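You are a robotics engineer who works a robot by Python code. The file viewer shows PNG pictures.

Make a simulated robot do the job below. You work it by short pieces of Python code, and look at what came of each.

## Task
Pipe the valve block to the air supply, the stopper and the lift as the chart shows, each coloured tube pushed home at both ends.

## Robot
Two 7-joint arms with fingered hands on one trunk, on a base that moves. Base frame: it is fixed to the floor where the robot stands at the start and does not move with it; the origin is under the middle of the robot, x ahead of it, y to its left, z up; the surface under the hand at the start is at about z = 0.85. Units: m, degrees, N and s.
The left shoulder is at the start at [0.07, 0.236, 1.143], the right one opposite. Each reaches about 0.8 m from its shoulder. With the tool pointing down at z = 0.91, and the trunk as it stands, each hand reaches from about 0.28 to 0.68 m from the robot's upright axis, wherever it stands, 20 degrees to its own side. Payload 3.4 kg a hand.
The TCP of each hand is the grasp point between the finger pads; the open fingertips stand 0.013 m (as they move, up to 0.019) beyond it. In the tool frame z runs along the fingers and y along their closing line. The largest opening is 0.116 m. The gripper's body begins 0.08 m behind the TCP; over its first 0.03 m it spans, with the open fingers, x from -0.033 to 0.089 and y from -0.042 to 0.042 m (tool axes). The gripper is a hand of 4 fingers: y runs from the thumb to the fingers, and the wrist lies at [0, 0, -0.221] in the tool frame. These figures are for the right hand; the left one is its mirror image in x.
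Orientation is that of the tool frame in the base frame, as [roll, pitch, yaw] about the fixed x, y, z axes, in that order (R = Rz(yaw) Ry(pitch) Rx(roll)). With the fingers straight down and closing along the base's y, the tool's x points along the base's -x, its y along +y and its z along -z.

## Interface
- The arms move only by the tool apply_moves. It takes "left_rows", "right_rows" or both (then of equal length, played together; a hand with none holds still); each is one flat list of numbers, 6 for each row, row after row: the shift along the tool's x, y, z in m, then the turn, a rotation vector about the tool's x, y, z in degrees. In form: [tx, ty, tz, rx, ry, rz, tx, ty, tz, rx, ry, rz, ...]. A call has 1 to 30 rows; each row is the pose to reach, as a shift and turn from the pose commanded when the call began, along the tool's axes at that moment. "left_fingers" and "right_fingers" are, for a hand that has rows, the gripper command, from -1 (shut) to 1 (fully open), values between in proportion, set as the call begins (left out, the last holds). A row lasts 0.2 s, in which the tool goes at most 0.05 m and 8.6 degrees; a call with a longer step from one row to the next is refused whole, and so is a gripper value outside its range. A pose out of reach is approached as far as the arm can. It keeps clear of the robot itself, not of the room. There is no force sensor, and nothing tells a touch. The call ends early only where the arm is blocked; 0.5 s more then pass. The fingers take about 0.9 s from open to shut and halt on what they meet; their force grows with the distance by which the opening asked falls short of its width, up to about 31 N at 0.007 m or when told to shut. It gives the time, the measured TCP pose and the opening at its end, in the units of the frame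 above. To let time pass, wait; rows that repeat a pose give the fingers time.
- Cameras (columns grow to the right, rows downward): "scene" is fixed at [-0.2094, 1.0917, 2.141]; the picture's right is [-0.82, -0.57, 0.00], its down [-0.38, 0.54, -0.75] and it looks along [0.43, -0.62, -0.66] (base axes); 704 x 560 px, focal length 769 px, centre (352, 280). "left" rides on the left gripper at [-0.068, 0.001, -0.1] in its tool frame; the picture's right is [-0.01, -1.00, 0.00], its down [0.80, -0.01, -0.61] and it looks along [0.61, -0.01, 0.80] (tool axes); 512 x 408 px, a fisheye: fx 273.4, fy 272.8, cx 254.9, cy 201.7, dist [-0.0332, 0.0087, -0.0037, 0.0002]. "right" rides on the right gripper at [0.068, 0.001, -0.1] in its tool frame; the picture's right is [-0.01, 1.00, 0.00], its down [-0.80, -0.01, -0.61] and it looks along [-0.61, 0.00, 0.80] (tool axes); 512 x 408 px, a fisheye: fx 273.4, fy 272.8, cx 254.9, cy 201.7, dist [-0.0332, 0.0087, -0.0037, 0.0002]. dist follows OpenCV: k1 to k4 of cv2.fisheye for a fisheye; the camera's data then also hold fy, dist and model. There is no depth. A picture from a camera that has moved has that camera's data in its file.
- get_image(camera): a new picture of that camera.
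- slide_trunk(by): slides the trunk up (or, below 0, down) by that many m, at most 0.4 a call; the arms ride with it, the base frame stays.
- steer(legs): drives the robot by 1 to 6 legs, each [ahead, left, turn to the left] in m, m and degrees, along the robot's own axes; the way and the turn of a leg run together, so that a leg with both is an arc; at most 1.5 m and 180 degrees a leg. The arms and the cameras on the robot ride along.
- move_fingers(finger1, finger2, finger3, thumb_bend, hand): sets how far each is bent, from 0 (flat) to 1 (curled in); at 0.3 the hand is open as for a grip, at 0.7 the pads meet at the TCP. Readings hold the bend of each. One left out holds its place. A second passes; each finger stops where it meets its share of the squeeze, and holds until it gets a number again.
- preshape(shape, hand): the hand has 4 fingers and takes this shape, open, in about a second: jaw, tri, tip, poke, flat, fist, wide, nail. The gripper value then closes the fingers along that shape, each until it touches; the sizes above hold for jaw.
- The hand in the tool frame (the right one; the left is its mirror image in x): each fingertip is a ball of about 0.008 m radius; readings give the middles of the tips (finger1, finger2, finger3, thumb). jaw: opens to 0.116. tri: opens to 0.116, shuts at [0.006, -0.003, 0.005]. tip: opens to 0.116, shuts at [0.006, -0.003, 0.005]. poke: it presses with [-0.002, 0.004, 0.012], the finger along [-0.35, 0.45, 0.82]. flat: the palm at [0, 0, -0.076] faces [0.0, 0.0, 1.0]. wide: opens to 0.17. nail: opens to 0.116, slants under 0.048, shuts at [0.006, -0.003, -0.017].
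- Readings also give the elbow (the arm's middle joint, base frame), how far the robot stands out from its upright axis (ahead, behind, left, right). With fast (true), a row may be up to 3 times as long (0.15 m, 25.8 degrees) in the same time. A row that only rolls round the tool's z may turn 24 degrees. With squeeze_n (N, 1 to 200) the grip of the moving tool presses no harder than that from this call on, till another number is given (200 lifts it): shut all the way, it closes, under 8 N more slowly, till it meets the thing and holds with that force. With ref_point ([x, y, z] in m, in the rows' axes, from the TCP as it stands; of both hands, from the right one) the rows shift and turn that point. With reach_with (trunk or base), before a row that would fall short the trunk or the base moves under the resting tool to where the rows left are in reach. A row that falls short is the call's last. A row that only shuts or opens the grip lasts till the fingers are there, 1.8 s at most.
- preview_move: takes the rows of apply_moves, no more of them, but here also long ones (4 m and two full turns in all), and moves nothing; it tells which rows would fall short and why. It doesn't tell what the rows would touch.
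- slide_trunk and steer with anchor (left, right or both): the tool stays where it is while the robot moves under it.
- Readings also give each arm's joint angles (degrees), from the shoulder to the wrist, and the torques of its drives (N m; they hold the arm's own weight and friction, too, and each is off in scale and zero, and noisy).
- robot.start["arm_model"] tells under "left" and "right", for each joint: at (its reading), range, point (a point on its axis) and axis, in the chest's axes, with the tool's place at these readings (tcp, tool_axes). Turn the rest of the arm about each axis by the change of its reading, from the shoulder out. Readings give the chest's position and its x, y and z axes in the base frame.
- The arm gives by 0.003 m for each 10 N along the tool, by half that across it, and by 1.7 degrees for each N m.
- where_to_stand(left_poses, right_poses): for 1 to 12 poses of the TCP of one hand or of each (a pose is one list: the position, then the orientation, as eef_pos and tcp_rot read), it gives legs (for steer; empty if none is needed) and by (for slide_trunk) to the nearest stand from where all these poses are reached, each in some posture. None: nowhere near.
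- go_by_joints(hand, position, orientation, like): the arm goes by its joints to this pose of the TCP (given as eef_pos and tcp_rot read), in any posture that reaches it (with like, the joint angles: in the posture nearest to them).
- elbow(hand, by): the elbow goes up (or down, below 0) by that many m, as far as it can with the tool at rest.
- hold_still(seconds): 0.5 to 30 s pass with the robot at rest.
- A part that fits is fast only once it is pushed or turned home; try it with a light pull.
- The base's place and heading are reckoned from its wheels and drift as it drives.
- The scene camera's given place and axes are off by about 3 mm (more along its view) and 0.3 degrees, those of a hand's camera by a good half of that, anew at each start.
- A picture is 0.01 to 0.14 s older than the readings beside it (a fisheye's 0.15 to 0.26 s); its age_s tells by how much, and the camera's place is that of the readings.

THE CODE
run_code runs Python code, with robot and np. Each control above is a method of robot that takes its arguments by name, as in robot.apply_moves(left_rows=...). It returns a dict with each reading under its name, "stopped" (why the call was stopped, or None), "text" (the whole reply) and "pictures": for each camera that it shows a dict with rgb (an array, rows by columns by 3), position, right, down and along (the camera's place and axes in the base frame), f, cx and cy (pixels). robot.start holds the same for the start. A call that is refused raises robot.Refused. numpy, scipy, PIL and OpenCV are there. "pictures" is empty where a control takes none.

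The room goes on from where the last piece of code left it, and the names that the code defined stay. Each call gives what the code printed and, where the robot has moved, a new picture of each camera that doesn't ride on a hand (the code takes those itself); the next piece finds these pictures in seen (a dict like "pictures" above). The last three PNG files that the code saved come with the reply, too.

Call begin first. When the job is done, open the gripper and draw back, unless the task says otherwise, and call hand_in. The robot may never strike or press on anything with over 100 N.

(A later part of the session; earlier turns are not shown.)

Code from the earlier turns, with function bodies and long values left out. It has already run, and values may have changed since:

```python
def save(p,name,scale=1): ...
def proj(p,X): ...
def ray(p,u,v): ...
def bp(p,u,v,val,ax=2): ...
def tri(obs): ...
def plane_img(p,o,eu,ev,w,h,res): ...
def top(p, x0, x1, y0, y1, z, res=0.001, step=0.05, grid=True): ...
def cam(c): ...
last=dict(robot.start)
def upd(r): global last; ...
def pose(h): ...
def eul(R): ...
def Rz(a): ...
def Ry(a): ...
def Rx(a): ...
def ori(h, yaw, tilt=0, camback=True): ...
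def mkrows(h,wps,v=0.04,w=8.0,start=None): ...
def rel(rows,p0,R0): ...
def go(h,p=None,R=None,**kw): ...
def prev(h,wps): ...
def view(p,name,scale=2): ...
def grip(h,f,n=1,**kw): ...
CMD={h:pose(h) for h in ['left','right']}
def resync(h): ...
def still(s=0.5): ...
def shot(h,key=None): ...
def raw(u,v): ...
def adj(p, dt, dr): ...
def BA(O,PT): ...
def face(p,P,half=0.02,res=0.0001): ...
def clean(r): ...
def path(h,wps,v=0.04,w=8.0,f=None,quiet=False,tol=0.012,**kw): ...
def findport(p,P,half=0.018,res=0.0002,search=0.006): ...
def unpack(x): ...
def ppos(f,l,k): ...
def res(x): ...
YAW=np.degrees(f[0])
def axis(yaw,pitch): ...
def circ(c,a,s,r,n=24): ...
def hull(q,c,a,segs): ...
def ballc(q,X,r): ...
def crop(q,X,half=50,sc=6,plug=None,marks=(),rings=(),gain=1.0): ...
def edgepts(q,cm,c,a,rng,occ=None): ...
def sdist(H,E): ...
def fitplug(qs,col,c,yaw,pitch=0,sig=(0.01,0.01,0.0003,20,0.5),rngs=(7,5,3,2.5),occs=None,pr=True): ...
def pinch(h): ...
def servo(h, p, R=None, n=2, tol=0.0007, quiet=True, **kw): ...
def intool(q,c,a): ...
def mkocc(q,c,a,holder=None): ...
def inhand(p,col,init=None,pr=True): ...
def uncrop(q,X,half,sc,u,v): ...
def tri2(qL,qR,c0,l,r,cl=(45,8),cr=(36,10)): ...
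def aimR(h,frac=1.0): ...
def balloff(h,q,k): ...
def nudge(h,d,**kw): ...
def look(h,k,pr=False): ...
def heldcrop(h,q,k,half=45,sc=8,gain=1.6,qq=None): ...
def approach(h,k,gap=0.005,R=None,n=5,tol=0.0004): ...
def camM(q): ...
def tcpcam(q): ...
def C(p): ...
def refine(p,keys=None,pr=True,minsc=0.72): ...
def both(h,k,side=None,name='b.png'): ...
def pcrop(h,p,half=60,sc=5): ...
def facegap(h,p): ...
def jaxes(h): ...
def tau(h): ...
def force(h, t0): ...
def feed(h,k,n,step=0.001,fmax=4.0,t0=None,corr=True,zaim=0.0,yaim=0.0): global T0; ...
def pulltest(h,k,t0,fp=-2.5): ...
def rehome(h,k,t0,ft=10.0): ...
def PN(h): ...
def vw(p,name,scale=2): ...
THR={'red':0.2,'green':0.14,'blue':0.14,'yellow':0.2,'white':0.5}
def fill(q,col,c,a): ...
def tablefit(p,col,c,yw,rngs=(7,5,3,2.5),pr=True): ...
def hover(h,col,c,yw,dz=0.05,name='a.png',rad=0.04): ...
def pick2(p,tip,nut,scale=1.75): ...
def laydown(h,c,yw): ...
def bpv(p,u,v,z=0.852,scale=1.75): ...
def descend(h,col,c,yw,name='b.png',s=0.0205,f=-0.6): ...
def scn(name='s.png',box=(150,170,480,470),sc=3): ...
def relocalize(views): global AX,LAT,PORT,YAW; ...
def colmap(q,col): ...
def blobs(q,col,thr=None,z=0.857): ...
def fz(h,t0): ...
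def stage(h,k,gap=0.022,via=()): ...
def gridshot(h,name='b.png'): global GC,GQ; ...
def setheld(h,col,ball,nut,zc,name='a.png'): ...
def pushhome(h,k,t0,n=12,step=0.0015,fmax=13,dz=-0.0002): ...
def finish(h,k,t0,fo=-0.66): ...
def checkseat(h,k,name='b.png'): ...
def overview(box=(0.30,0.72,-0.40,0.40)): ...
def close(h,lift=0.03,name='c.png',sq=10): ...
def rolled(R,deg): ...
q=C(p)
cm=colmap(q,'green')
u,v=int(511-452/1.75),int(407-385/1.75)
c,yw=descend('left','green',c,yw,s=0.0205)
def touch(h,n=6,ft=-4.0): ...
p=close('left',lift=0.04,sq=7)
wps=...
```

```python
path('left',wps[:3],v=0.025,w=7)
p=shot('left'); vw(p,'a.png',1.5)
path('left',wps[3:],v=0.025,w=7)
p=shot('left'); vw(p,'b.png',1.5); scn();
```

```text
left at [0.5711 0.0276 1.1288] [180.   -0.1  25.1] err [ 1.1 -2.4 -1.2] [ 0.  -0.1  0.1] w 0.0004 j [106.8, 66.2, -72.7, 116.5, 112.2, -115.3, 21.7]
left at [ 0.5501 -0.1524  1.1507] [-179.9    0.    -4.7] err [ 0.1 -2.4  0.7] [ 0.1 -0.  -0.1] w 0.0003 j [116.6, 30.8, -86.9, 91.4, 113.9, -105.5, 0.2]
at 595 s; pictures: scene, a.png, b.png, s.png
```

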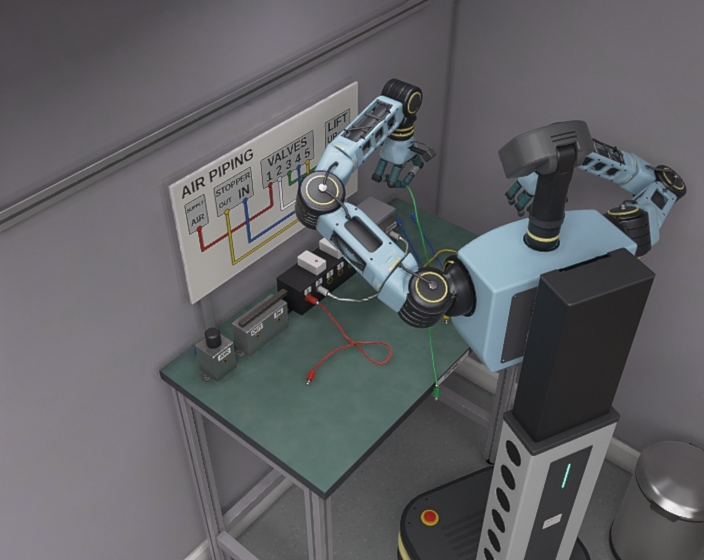

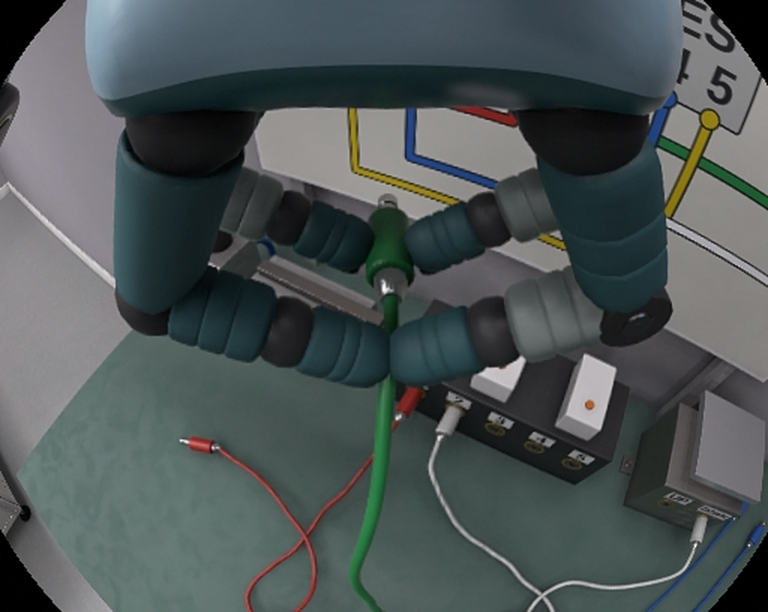

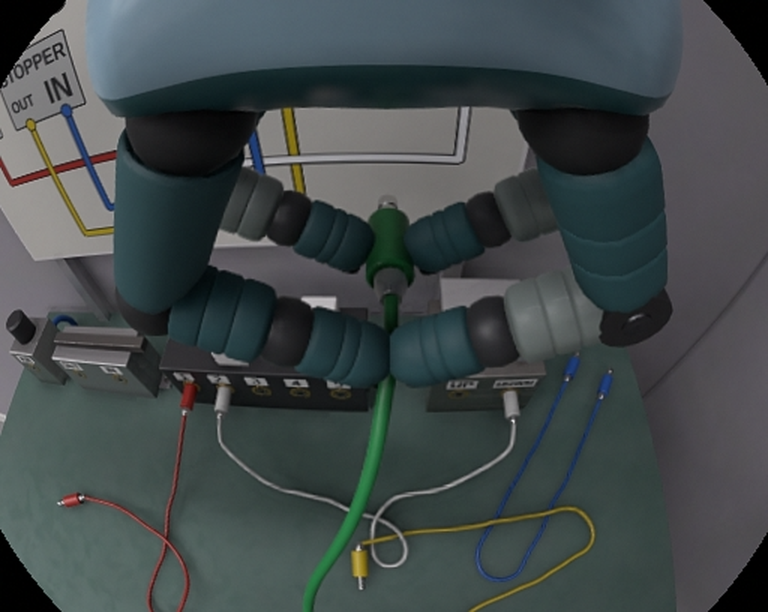

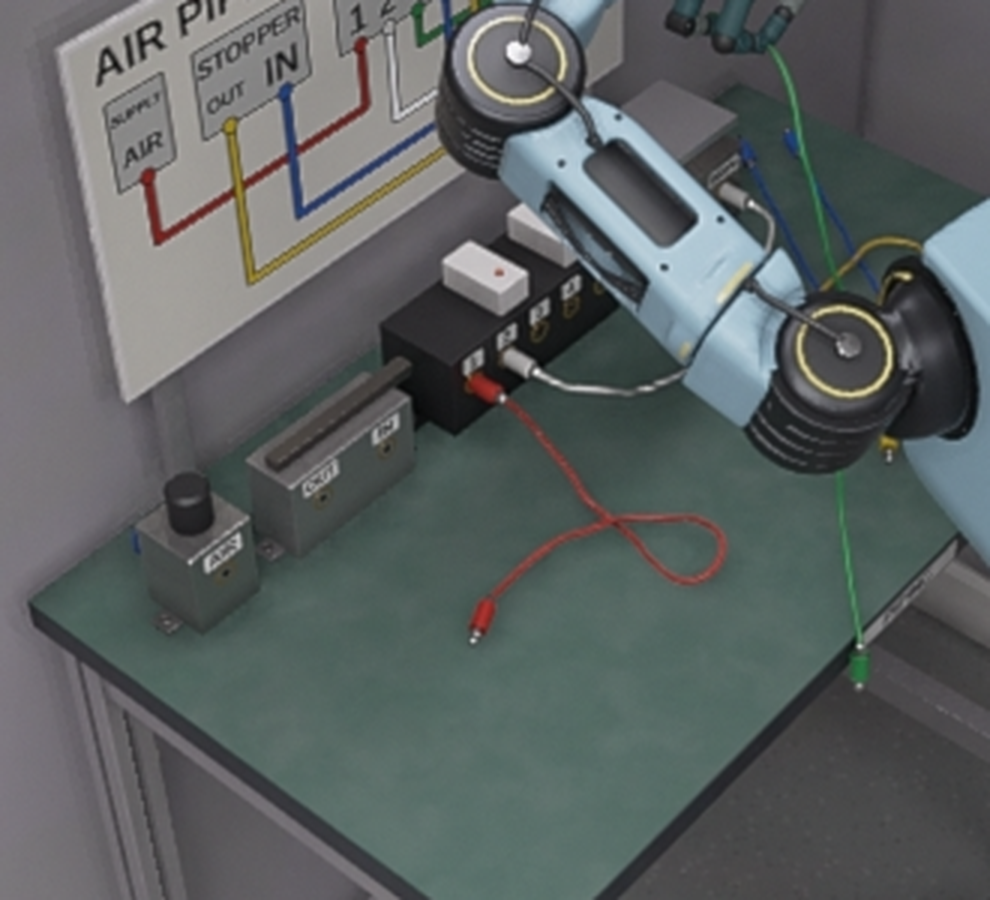

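```python
go('left',[0.60,-0.14,1.15],None,v=0.02,quiet=True)
r=upd(robot.slide_trunk(by=0.17)); print(clean(r),last['left_eef_pos'],last['trunk travel left (down, up)']); still(0.5); resync('left'); resync('right')
p=shot('left'); vw(p,'b.png',1.5); scn();
```

```text
[] [0.6014, -0.1416, 1.3198] [-0.845, 0.095]
at 601 s; pictures: scene, b.png, s.png
```

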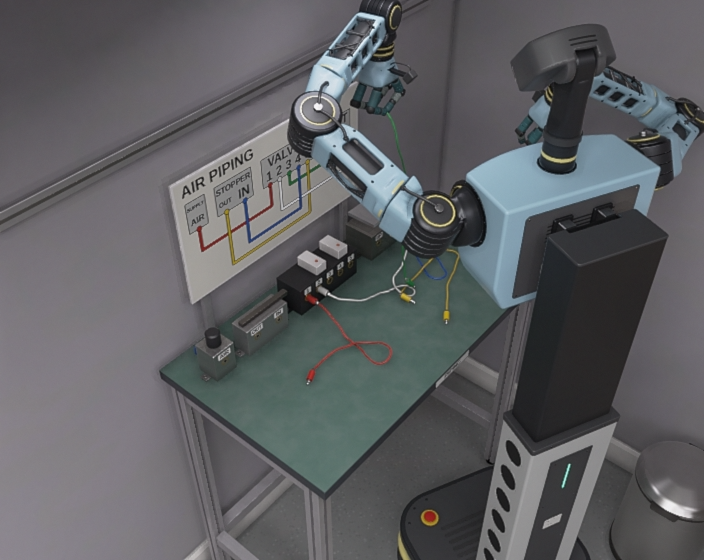

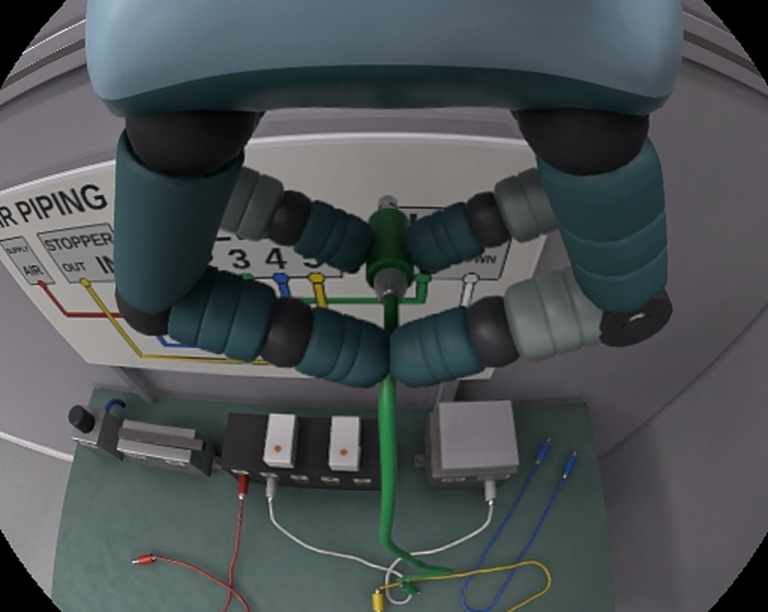

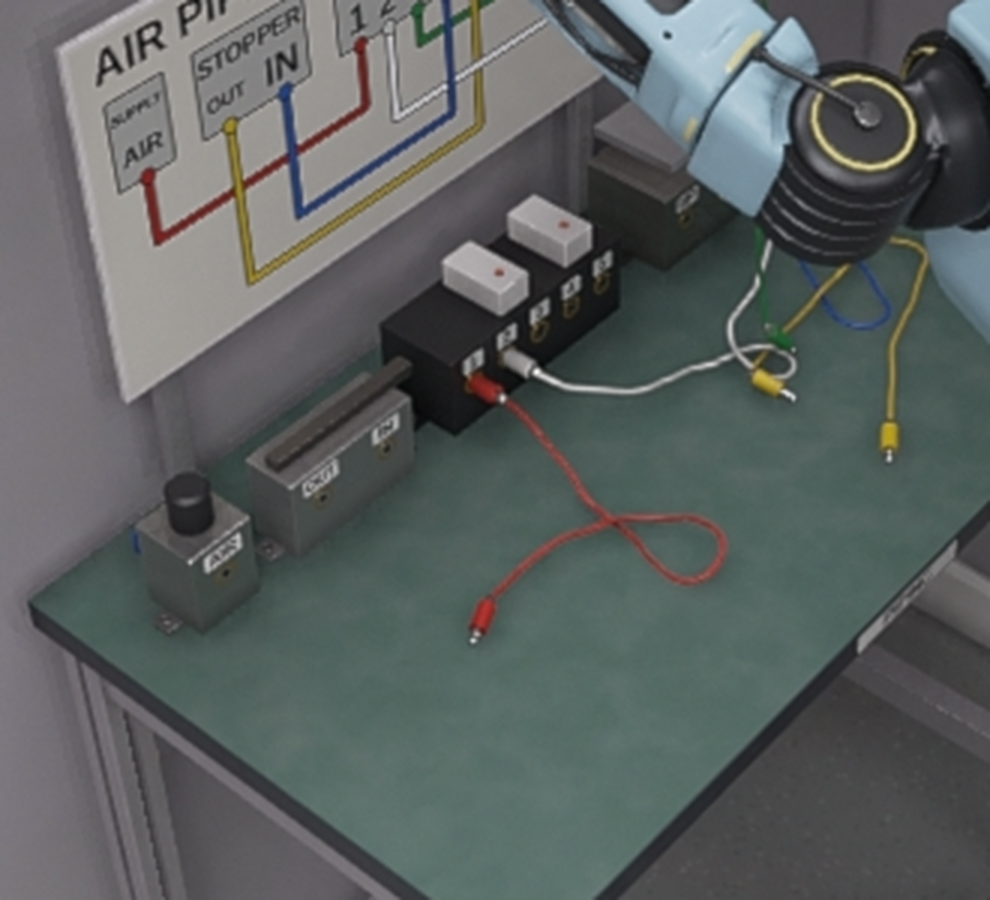

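```python
r=upd(robot.slide_trunk(by=0.06)); resync('left'); resync('right')
wps=[([0.62,0.05,1.375],ori('left',-50,0))]
prev('left',wps); r=path('left',wps,v=0.015,w=5); still(1.5)
p=shot('left'); vw(p,'b.png',1.5); scn(box=(150,100,480,440));
```

```text
every row is in reach
left fingertips at the last pose, as now bent (base frame): [[0.601, 0.06, 1.393], [0.622, 0.027, 1.394], [0.64, 0.042, 1.394], [0.611, 0.068, 1.393]]
left at [0.62   0.049  1.3768] [179.9   0.2 -49.9] err [ 0.  -1.   1.8] [0.1 0.2 0.1] w 0.0003 j [117.8, 67.1, -85.9, 106.0, 110.1, -115.2, -65.7]
at 611 s; pictures: scene, b.png, s.png
```

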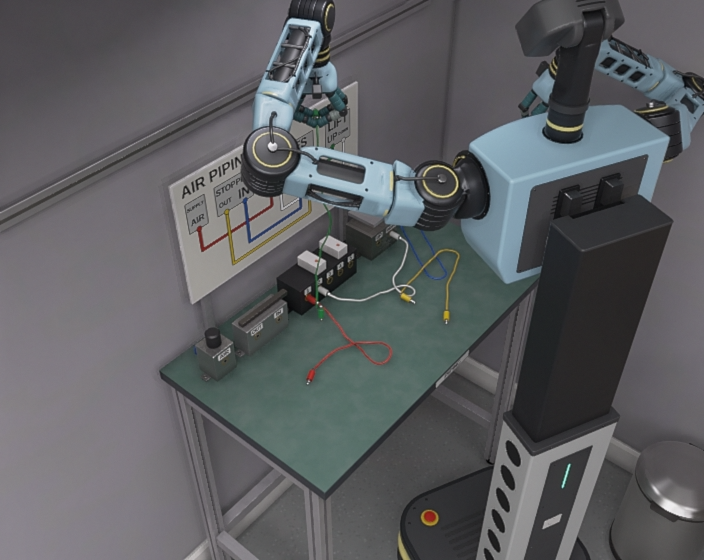

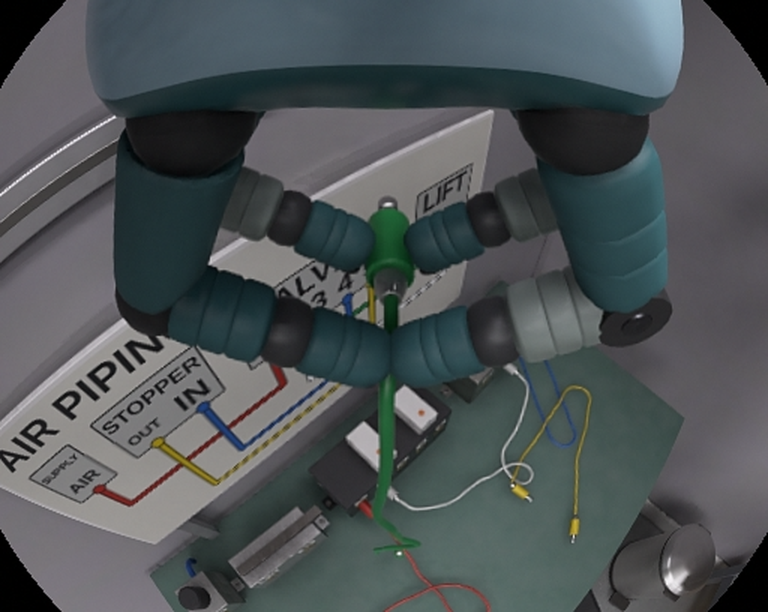

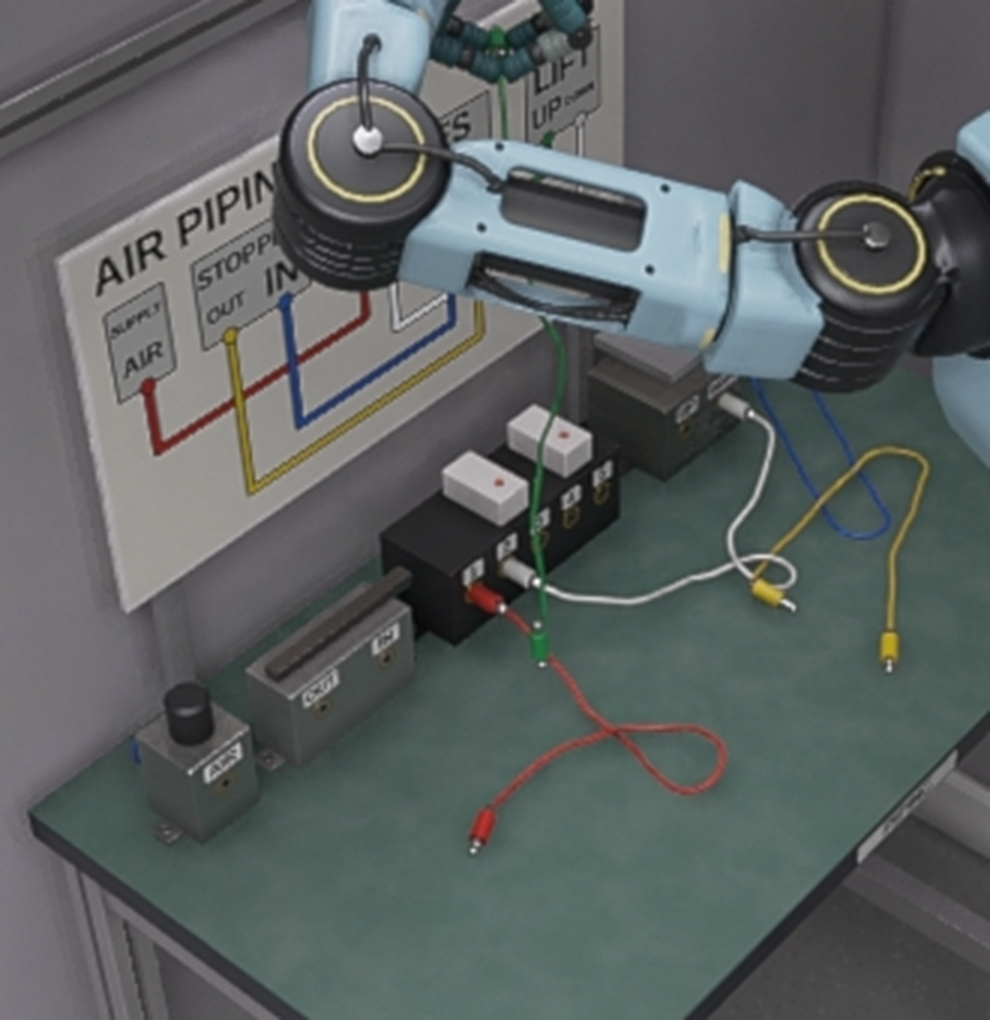

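```python
path('left',[([0.62,0.11,1.37],None),([0.62,0.11,1.33],None),([0.62,0.06,1.30],None),([0.62,-0.04,1.265],ori('left',-45,0)),([0.60,-0.13,1.20],ori('left',-40,0)),([0.59,-0.17,1.16],ori('left',-35,0))],v=0.018,w=5)
scn(name='a.png',box=(150,100,480,440),sc=2.5)
up=0.29-last['trunk travel left (down, up)'][1]; print(up)
r=upd(robot.slide_trunk(by=-min(up,0.16))); resync('left'); resync('right'); print(last['left_eef_pos'],last['right_eef_pos'])
p=shot('left'); vw(p,'b.png',1.5); scn();
```

```text
left at [ 0.5884 -0.1711  1.1618] [-179.7    0.3  -35. ] err [-1.6 -1.1  1.8] [ 0.4  0.1 -0. ] w 0.0003 j [105.7, 29.1, -112.1, 94.0, 103.1, -75.4, -34.2]
0.255
[0.5892, -0.1707, 1.0025] [0.334, -0.373, 1.1295]
at 625 s; pictures: scene, a.png, b.png, s.png
```

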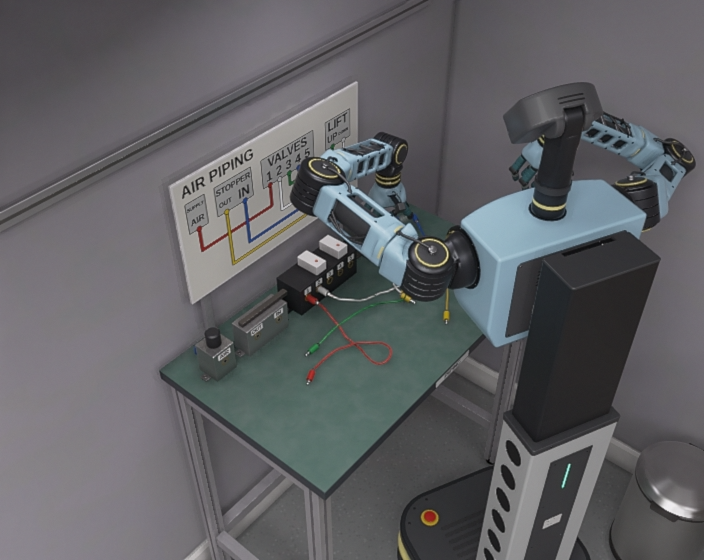

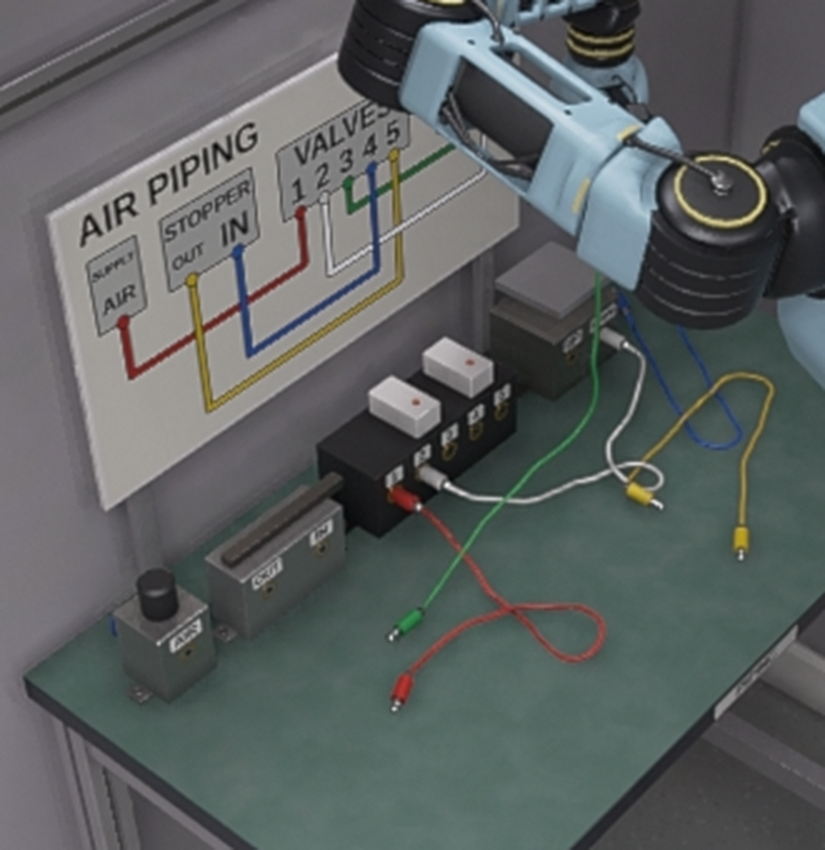

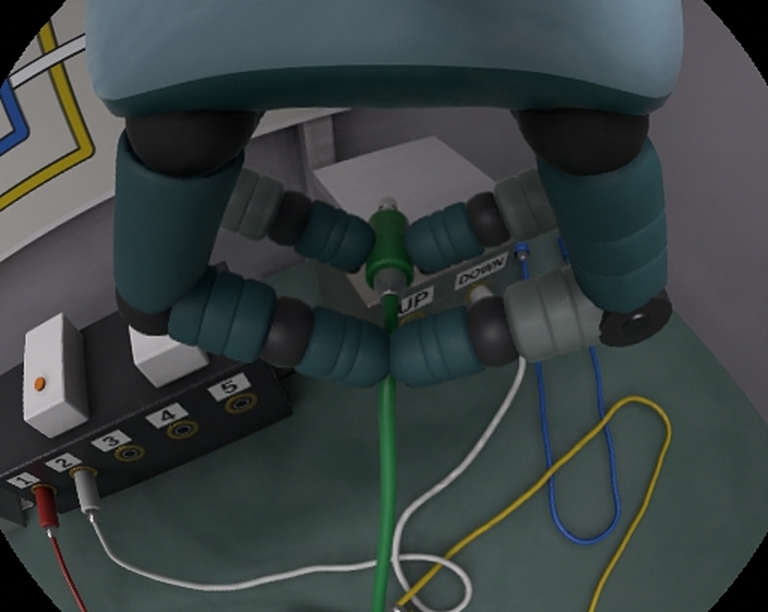

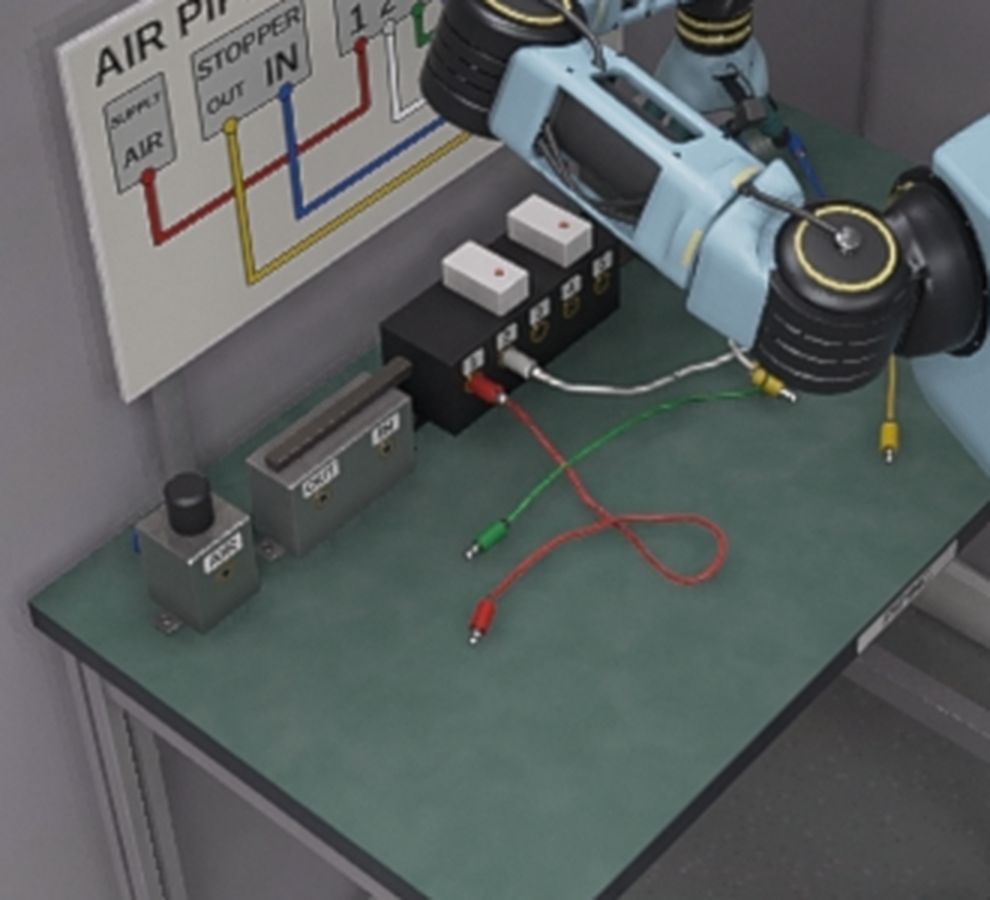

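```python
p=stage('left','UP',via=[([0.57,-0.21,0.95],ori('left',-15,0))]); vw(p,'a.png',1.5)
```

```text
left at [ 0.5795 -0.2235  0.8805] [179.8   0.   -4.5] err [ 1.2 -1.5  1. ] [-0.2  0.   0.1] w 0.0004 j [90.8, 14.5, -116.9, 77.1, 97.2, -63.9, -3.5]
refine left ['3', '4', 'UP'] [-2.2  -0.14  0.18  0.01 -0.08 -0.02] [ 0.1 -0.  -0.1 -0.  -0.   0. ]
[-0.0186  0.0069 -0.0171  0.0194  0.0113 -0.0177  0.019  -0.0111 -0.0189 -0.0193 -0.0055 -0.017 ]
at 628 s; pictures: scene, b.png, a.png
```

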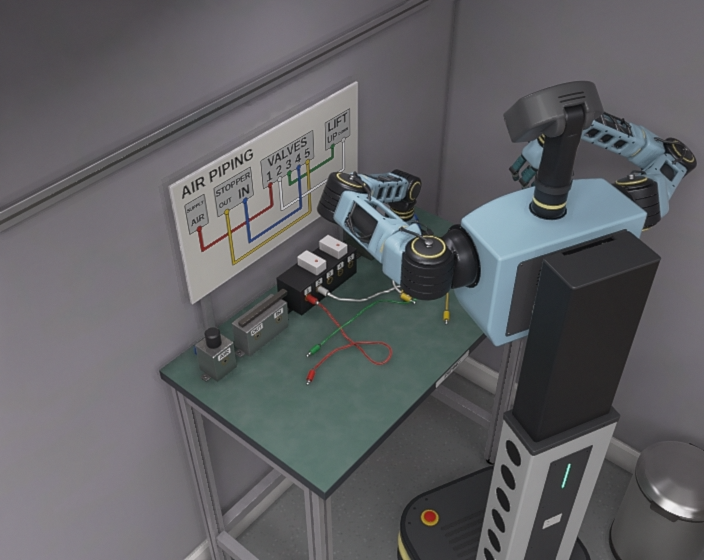

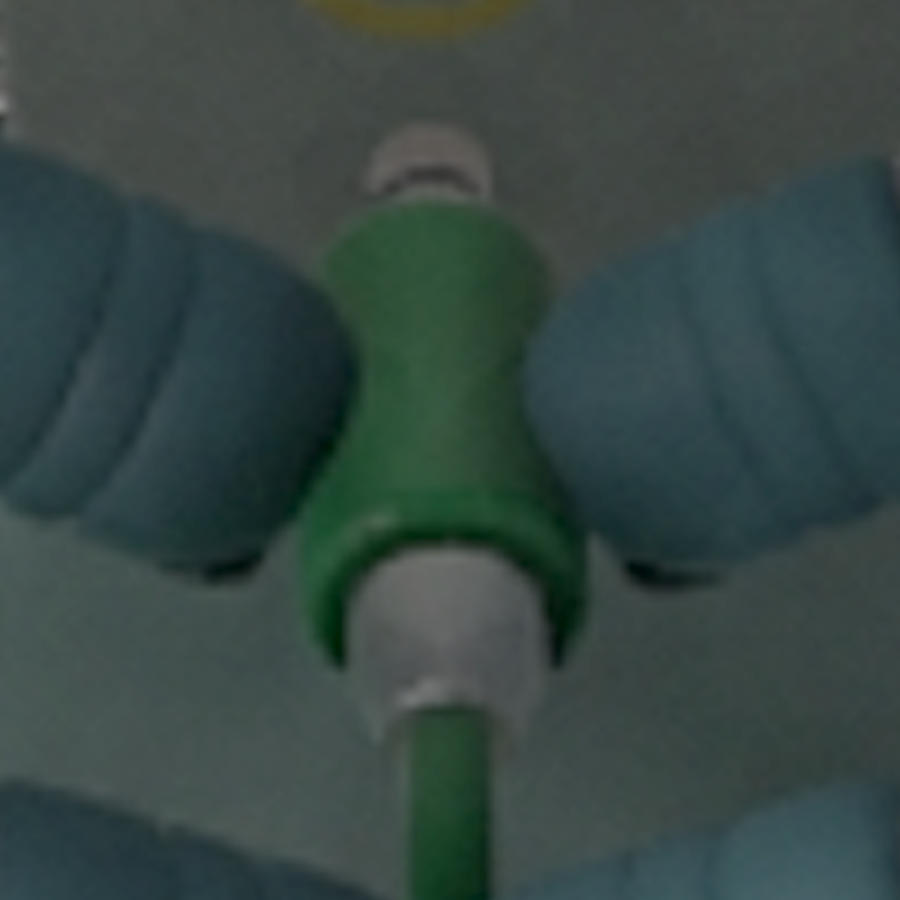

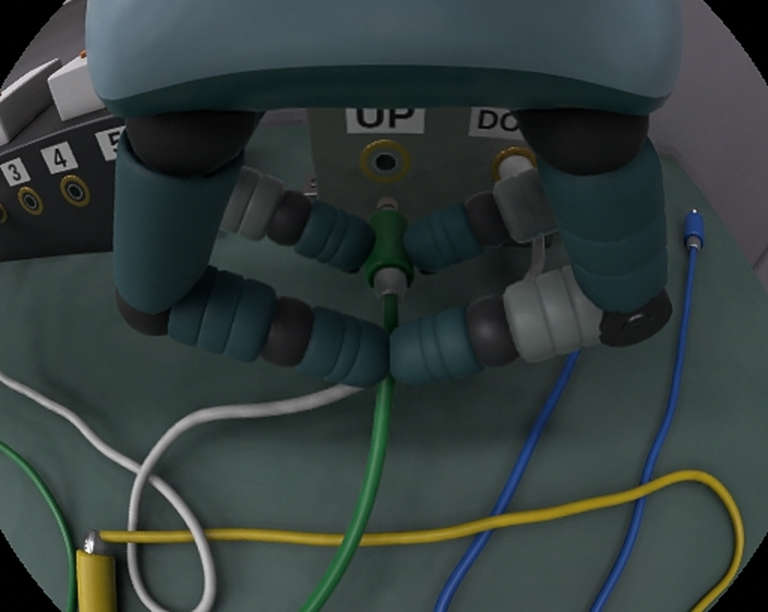

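```python
def reseat(h,xy,yw=None,sq=7):
    R=ori(h,YAW if yw is None else yw,0)
    path(h,[([xy[0],xy[1],0.872],R),([xy[0],xy[1],0.853],R)],v=0.012,quiet=True)
    still(0.5); t0=tau(h); dz=CMD[h][0][2]-pose(h)[0][2]
    go(h,[xy[0],xy[1],0.8455+dz],None,v=0.003,quiet=True)
    grip(h,-1,squeeze_n=1.5)
    for i in range(8):
        nudge(h,[0,0,-0.0013]); still(0.5); F=fz(h,t0); print('  z %.4f cmd %.4f F'%(pose(h)[0][2],CMD[h][0][2]),F.round(1))
        if F[2]<-5 and pose(h)[0][2]<0.8435: break
    return close(h,lift=0.035,sq=sq)
p=reseat('left',[0.592,-0.175])
p=stage('left','UP'); vw(p,'a.png',1.5)
```

```text
z 0.8439 cmd 0.8453 F [ 0.5  0.1 -0.7]
  z 0.8447 cmd 0.8440 F [ 0.5 -0.1 -2. ]
  z 0.8443 cmd 0.8427 F [ 1.1  0.4 -3. ]
  z 0.8430 cmd 0.8414 F [ 0.8 -0.1 -5.6]
[[-0.0194, 0.008, -0.0166], [0.0196, 0.0136, -0.0182], [0.019, -0.0106, -0.019], [-0.0193, -0.0055, -0.017]]
[ 0.0196  0.0136 -0.0182  0.019  -0.0106 -0.019 ]
left at [ 0.5778 -0.2229  0.8793] [179.9   0.1  -4.5] err [-0.5 -0.9 -0.2] [-0.1  0.1  0.1] w 0.0 j [90.3, 14.4, -116.7, 76.6, 96.9, -64.0, -3.6]
refine left ['4', 'UP'] [ 0.32 -1.25  0.19  0.06  0.01 -0.06] [-0. -0.  0. -0.]
[-0.0194  0.008  -0.0166  0.0196  0.0136 -0.0182  0.019  -0.0106 -0.019  -0.0193 -0.0055 -0.017 ]
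at 643 s; pictures: scene, c.png, b.png, a.png
```

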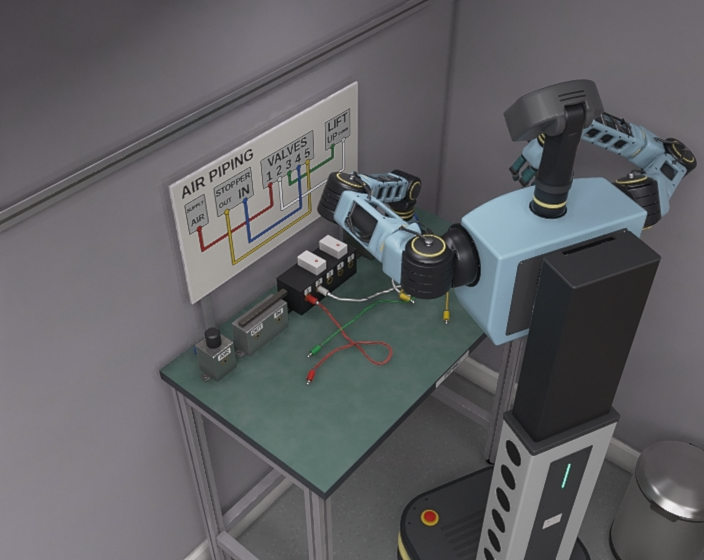

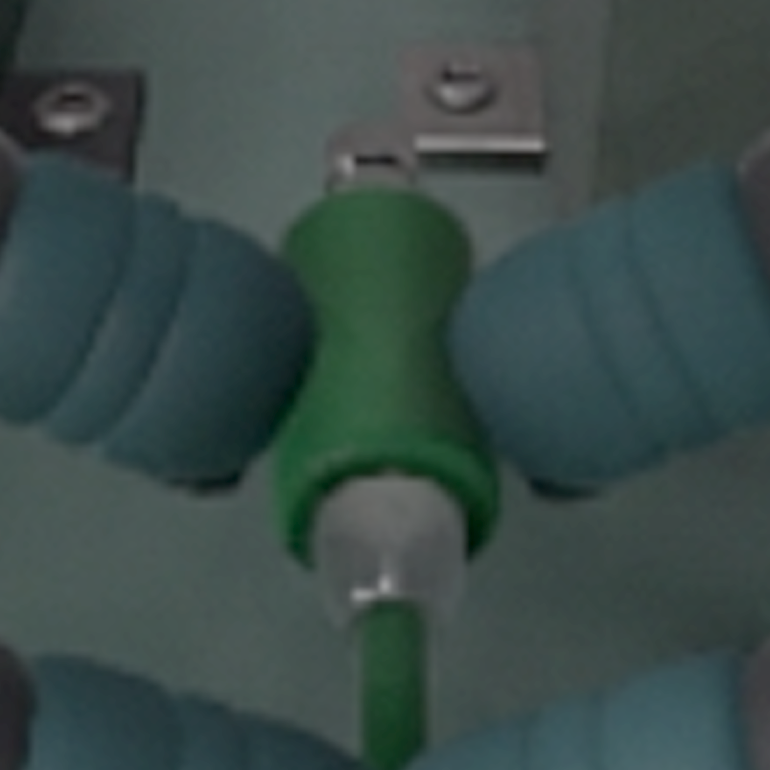

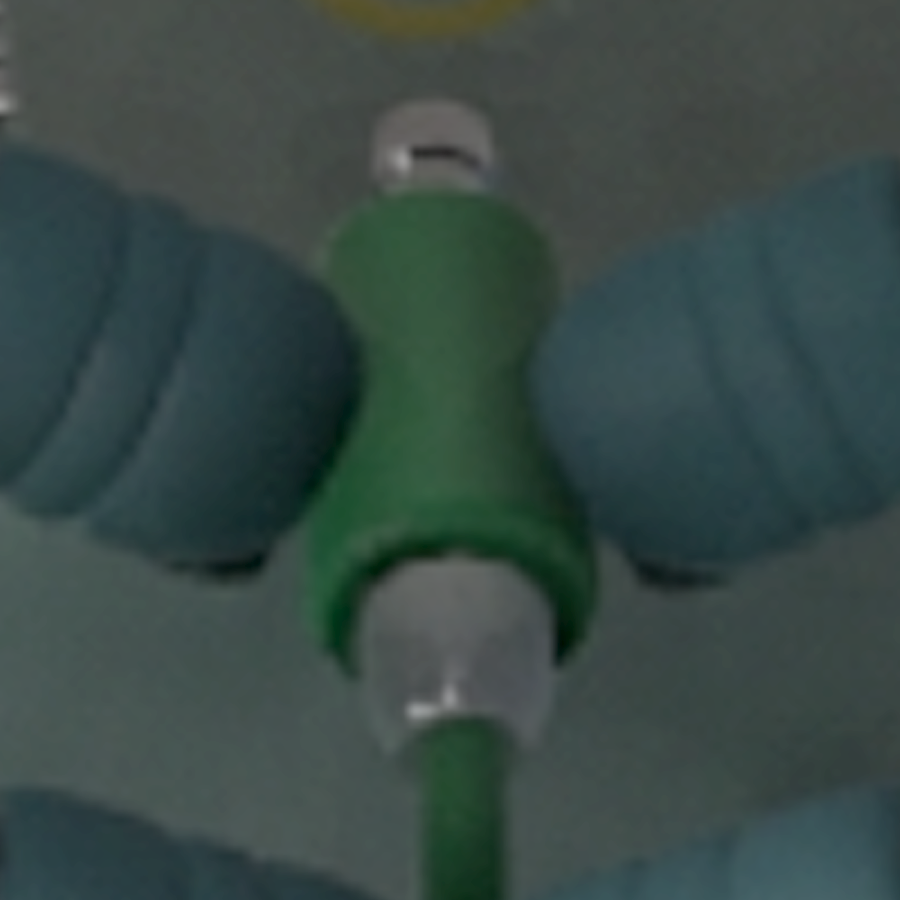

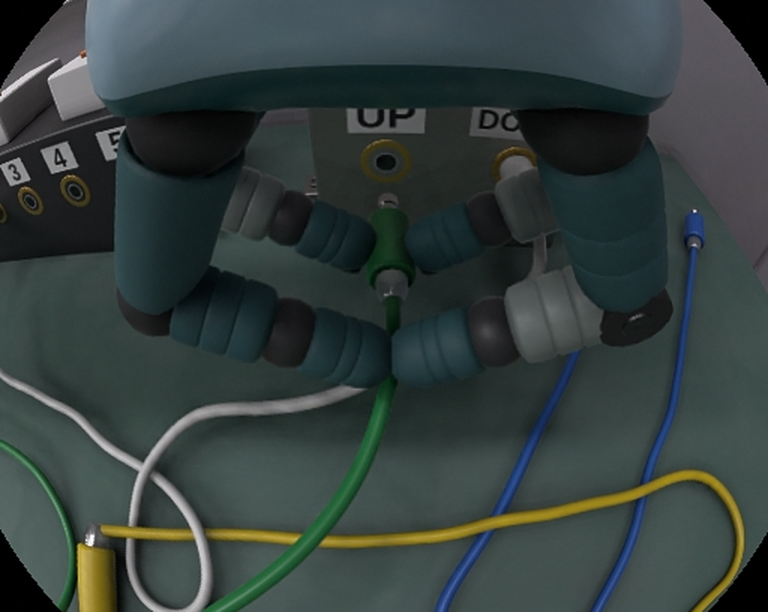

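```python
setheld('left','green',(434,161),(462,742),-0.0139)
Rn=aimR('left',1.0); print(eul(Rn))
p,q,o=approach('left','UP',0.0035,Rn,n=4,tol=0.0004)
save(heldcrop('left',q,'UP'),'c.png')
p,q,o,F=feed('left','UP',8,step=0.0014,fmax=3.6)
both('left','UP');
```

```text
centre [21.1 -0.2] yaw, nose-down [-1.9  2.4]
[180.      -2.3551  -6.419 ]
 off [-7.02 -2.35  0.7 ]
 off [-4.43 -0.02 -0.3 ]
  off [-3.08  0.18 -0.47] F [ 0.  -0.1] ['4', 'UP'] w 24.2
  off [-1.17 -0.27 -0.  ] F [-0.3  0.1] ['4', 'UP'] w 24.2
  off [ 0.3   0.01 -0.24] F [-0.  -0.3] ['4', 'UP'] w 24.2
  off [ 1.65 -0.58 -0.66] F [0.1 0.1] ['4', 'UP'] w 24.2
  off [ 2.45 -0.21 -1.18] F [0.5 0.3] ['4', 'UP'] w 24.2
  off [ 3.91 -0.31 -0.76] F [1.5 1.1] ['4', 'UP'] w 24.2
  off [ 4.35 -0.39 -0.84] F [2.6 1.3] ['4', 'UP'] w 24.2
  off [ 6.71 -0.59 -0.93] F [1.6 0.8] ['4'] w 24.2
off [ 6.71 -0.59 -0.93] pose-cmd [-0.9 -1.3 -0.1] ['4'] [ 0.0196  0.0136 -0.0182  0.019  -0.0106 -0.019 ]
at 655 s; pictures: scene, a.png, c.png, b.png
```

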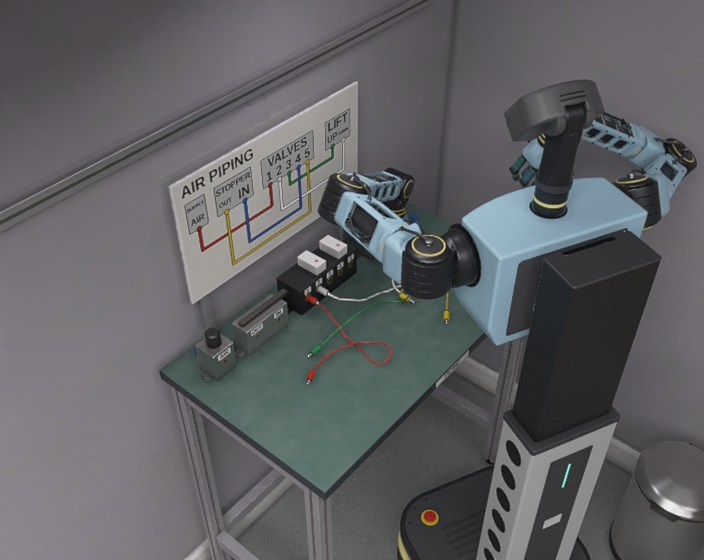

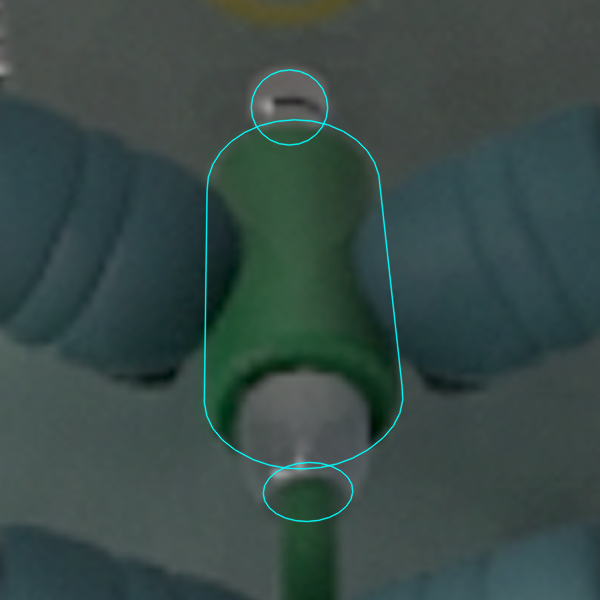

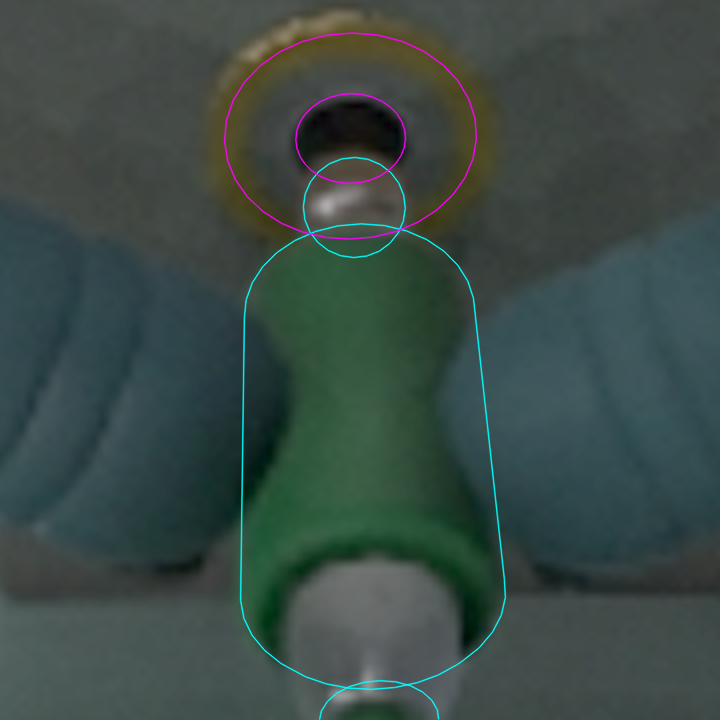

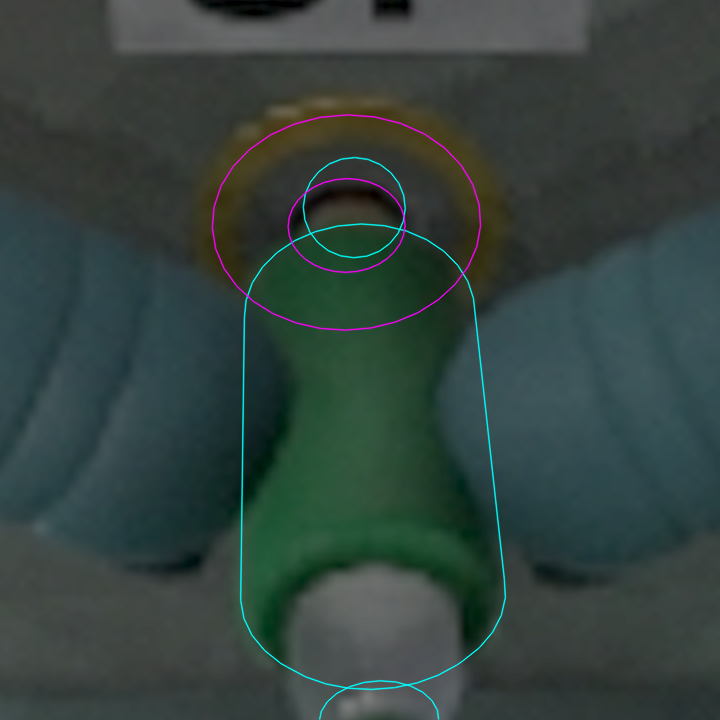

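```python
nudge('left',[0,0.0002,0],f=-1,squeeze_n=10)
p,q,o,F=pushhome('left','UP',T0)
both('left','UP',name='c.png');
if o[0]>0.0135 and F[0]>10:
    print(finish('left','UP',T0,fo=-0.68)); checkseat('left','UP')
```

```text
off [ 7.56 -0.32 -1.21] F [2.3 1.1] ['4'] w 21.9
  off [ 7.74 -0.39 -1.28] F [3.7 1.4] ['4'] w 21.9
  off [ 8.75 -0.7  -1.06] F [5.9 2.7] ['4'] w 21.9
  off [ 9.26 -1.11 -0.88] F [6.4 3. ] ['4', '5'] w 21.9
  off [10.46 -0.73 -1.51] F [7.9 3.2] ['4', '5'] w 21.9
  off [11.13 -0.92 -0.77] F [9.2 3.6] ['4', '5'] w 21.9
  off [14.22 -0.48 -0.66] F [5.9 3. ] ['4', '5'] w 21.4
  off [14.6  -0.53 -0.84] F [6.6 2.9] ['4', '5'] w 21.4
  off [15.5  -0.21 -0.46] F [9.3 3.5] ['4', '5'] w 22.5
  off [15.77 -0.43 -0.45] F [12.   3.1] ['4', '5'] w 22.5
off [15.78 -0.42 -0.45] pose-cmd [-5.6 -3.2 -0.4] ['4', '5'] [ 0.0188  0.0113 -0.0182  0.0192 -0.0112 -0.0178]
  end [15.97 -0.89 -0.25] [13.8  2.6]
  pull [14.82 -1.01 -0.48] F [4.7 0.5]
  pull [14.53 -1.01 -0.48] F [2.5 0.1]
  pull [14.51 -0.82 -0.59] F [ 1.6 -1.1]
  pull [14.18 -0.94 -0.64] F [-0.3 -0.6]
  pull [14.06 -0.91 -0.67] F [-1.3 -1.4]
  pull [13.55 -1.01 -0.83] F [-3.6 -1.9]
  home off [14.95 -1.62 -0.25] F [10.9  3.6]
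  relaxed [14.93 -0.82 -0.76] [2.8 0.3]
True
refine left ['4'] [-0.3  -0.71  0.34  0.04 -0.04 -0.04] [-0. -0.]
at 684 s; pictures: scene, c.png, b.png
```

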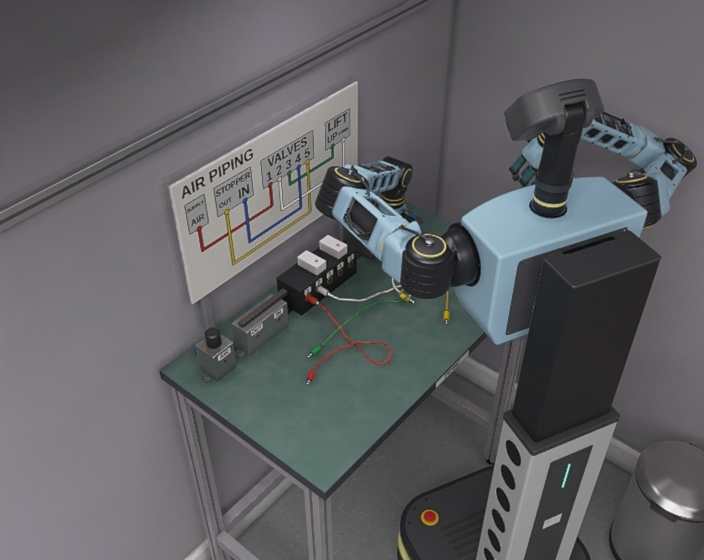

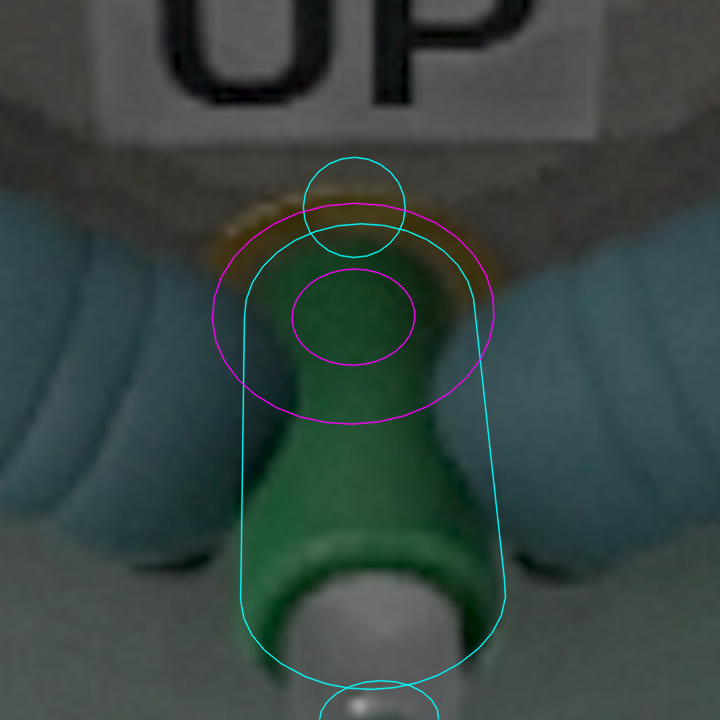

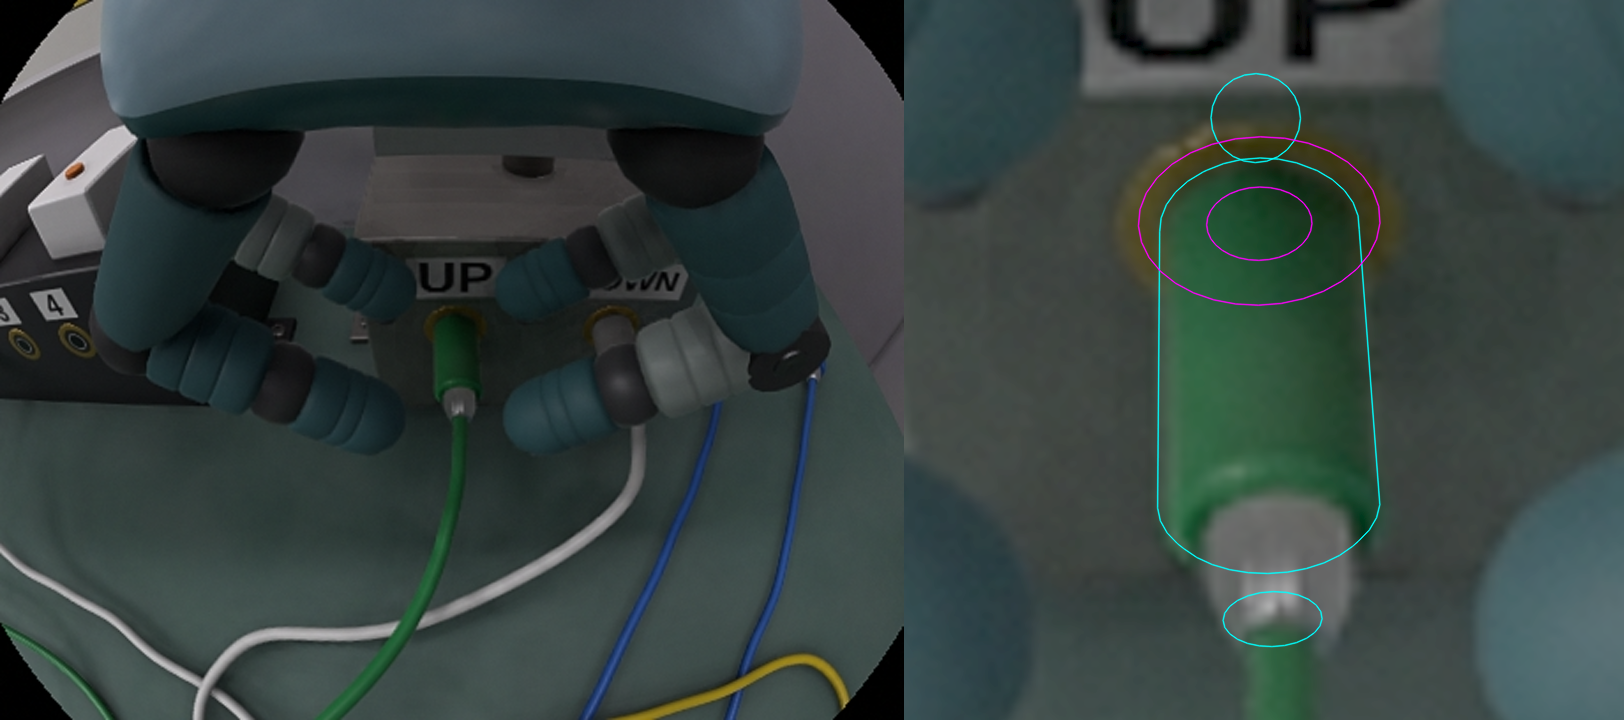

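```python
nudge('left',[-0.03,0,0.06],v=0.02)
go('left',[0.50,-0.12,1.06],ori('left',0,0),f=0.5,quiet=True)
p=overview((0.30,0.72,-0.45,0.30))
path('left',[([0.57,0.05,1.0],ori('left',50,0)),([0.57,0.11,0.96],ori('left',85,0))],f=-0.35)
c,yw=hover('left','green',[0.572,0.152],85,name='c.png',rad=0.04)
```

```text
left at [0.569  0.1076 0.9577] [-179.8    0.6   84.8] err [-1.  -2.4 -2.3] [-0.6  0.3 -0.2] w 0.038 j [112.8, 93.7, -126.1, 133.0, 80.1, -80.7, 65.7]
fit [0.5683 0.1476 0.857 ] [86.1  0.2] n [77] bias [-0.72] med 0.11px
at 693 s; pictures: scene, a.png, b.png, c.png
```

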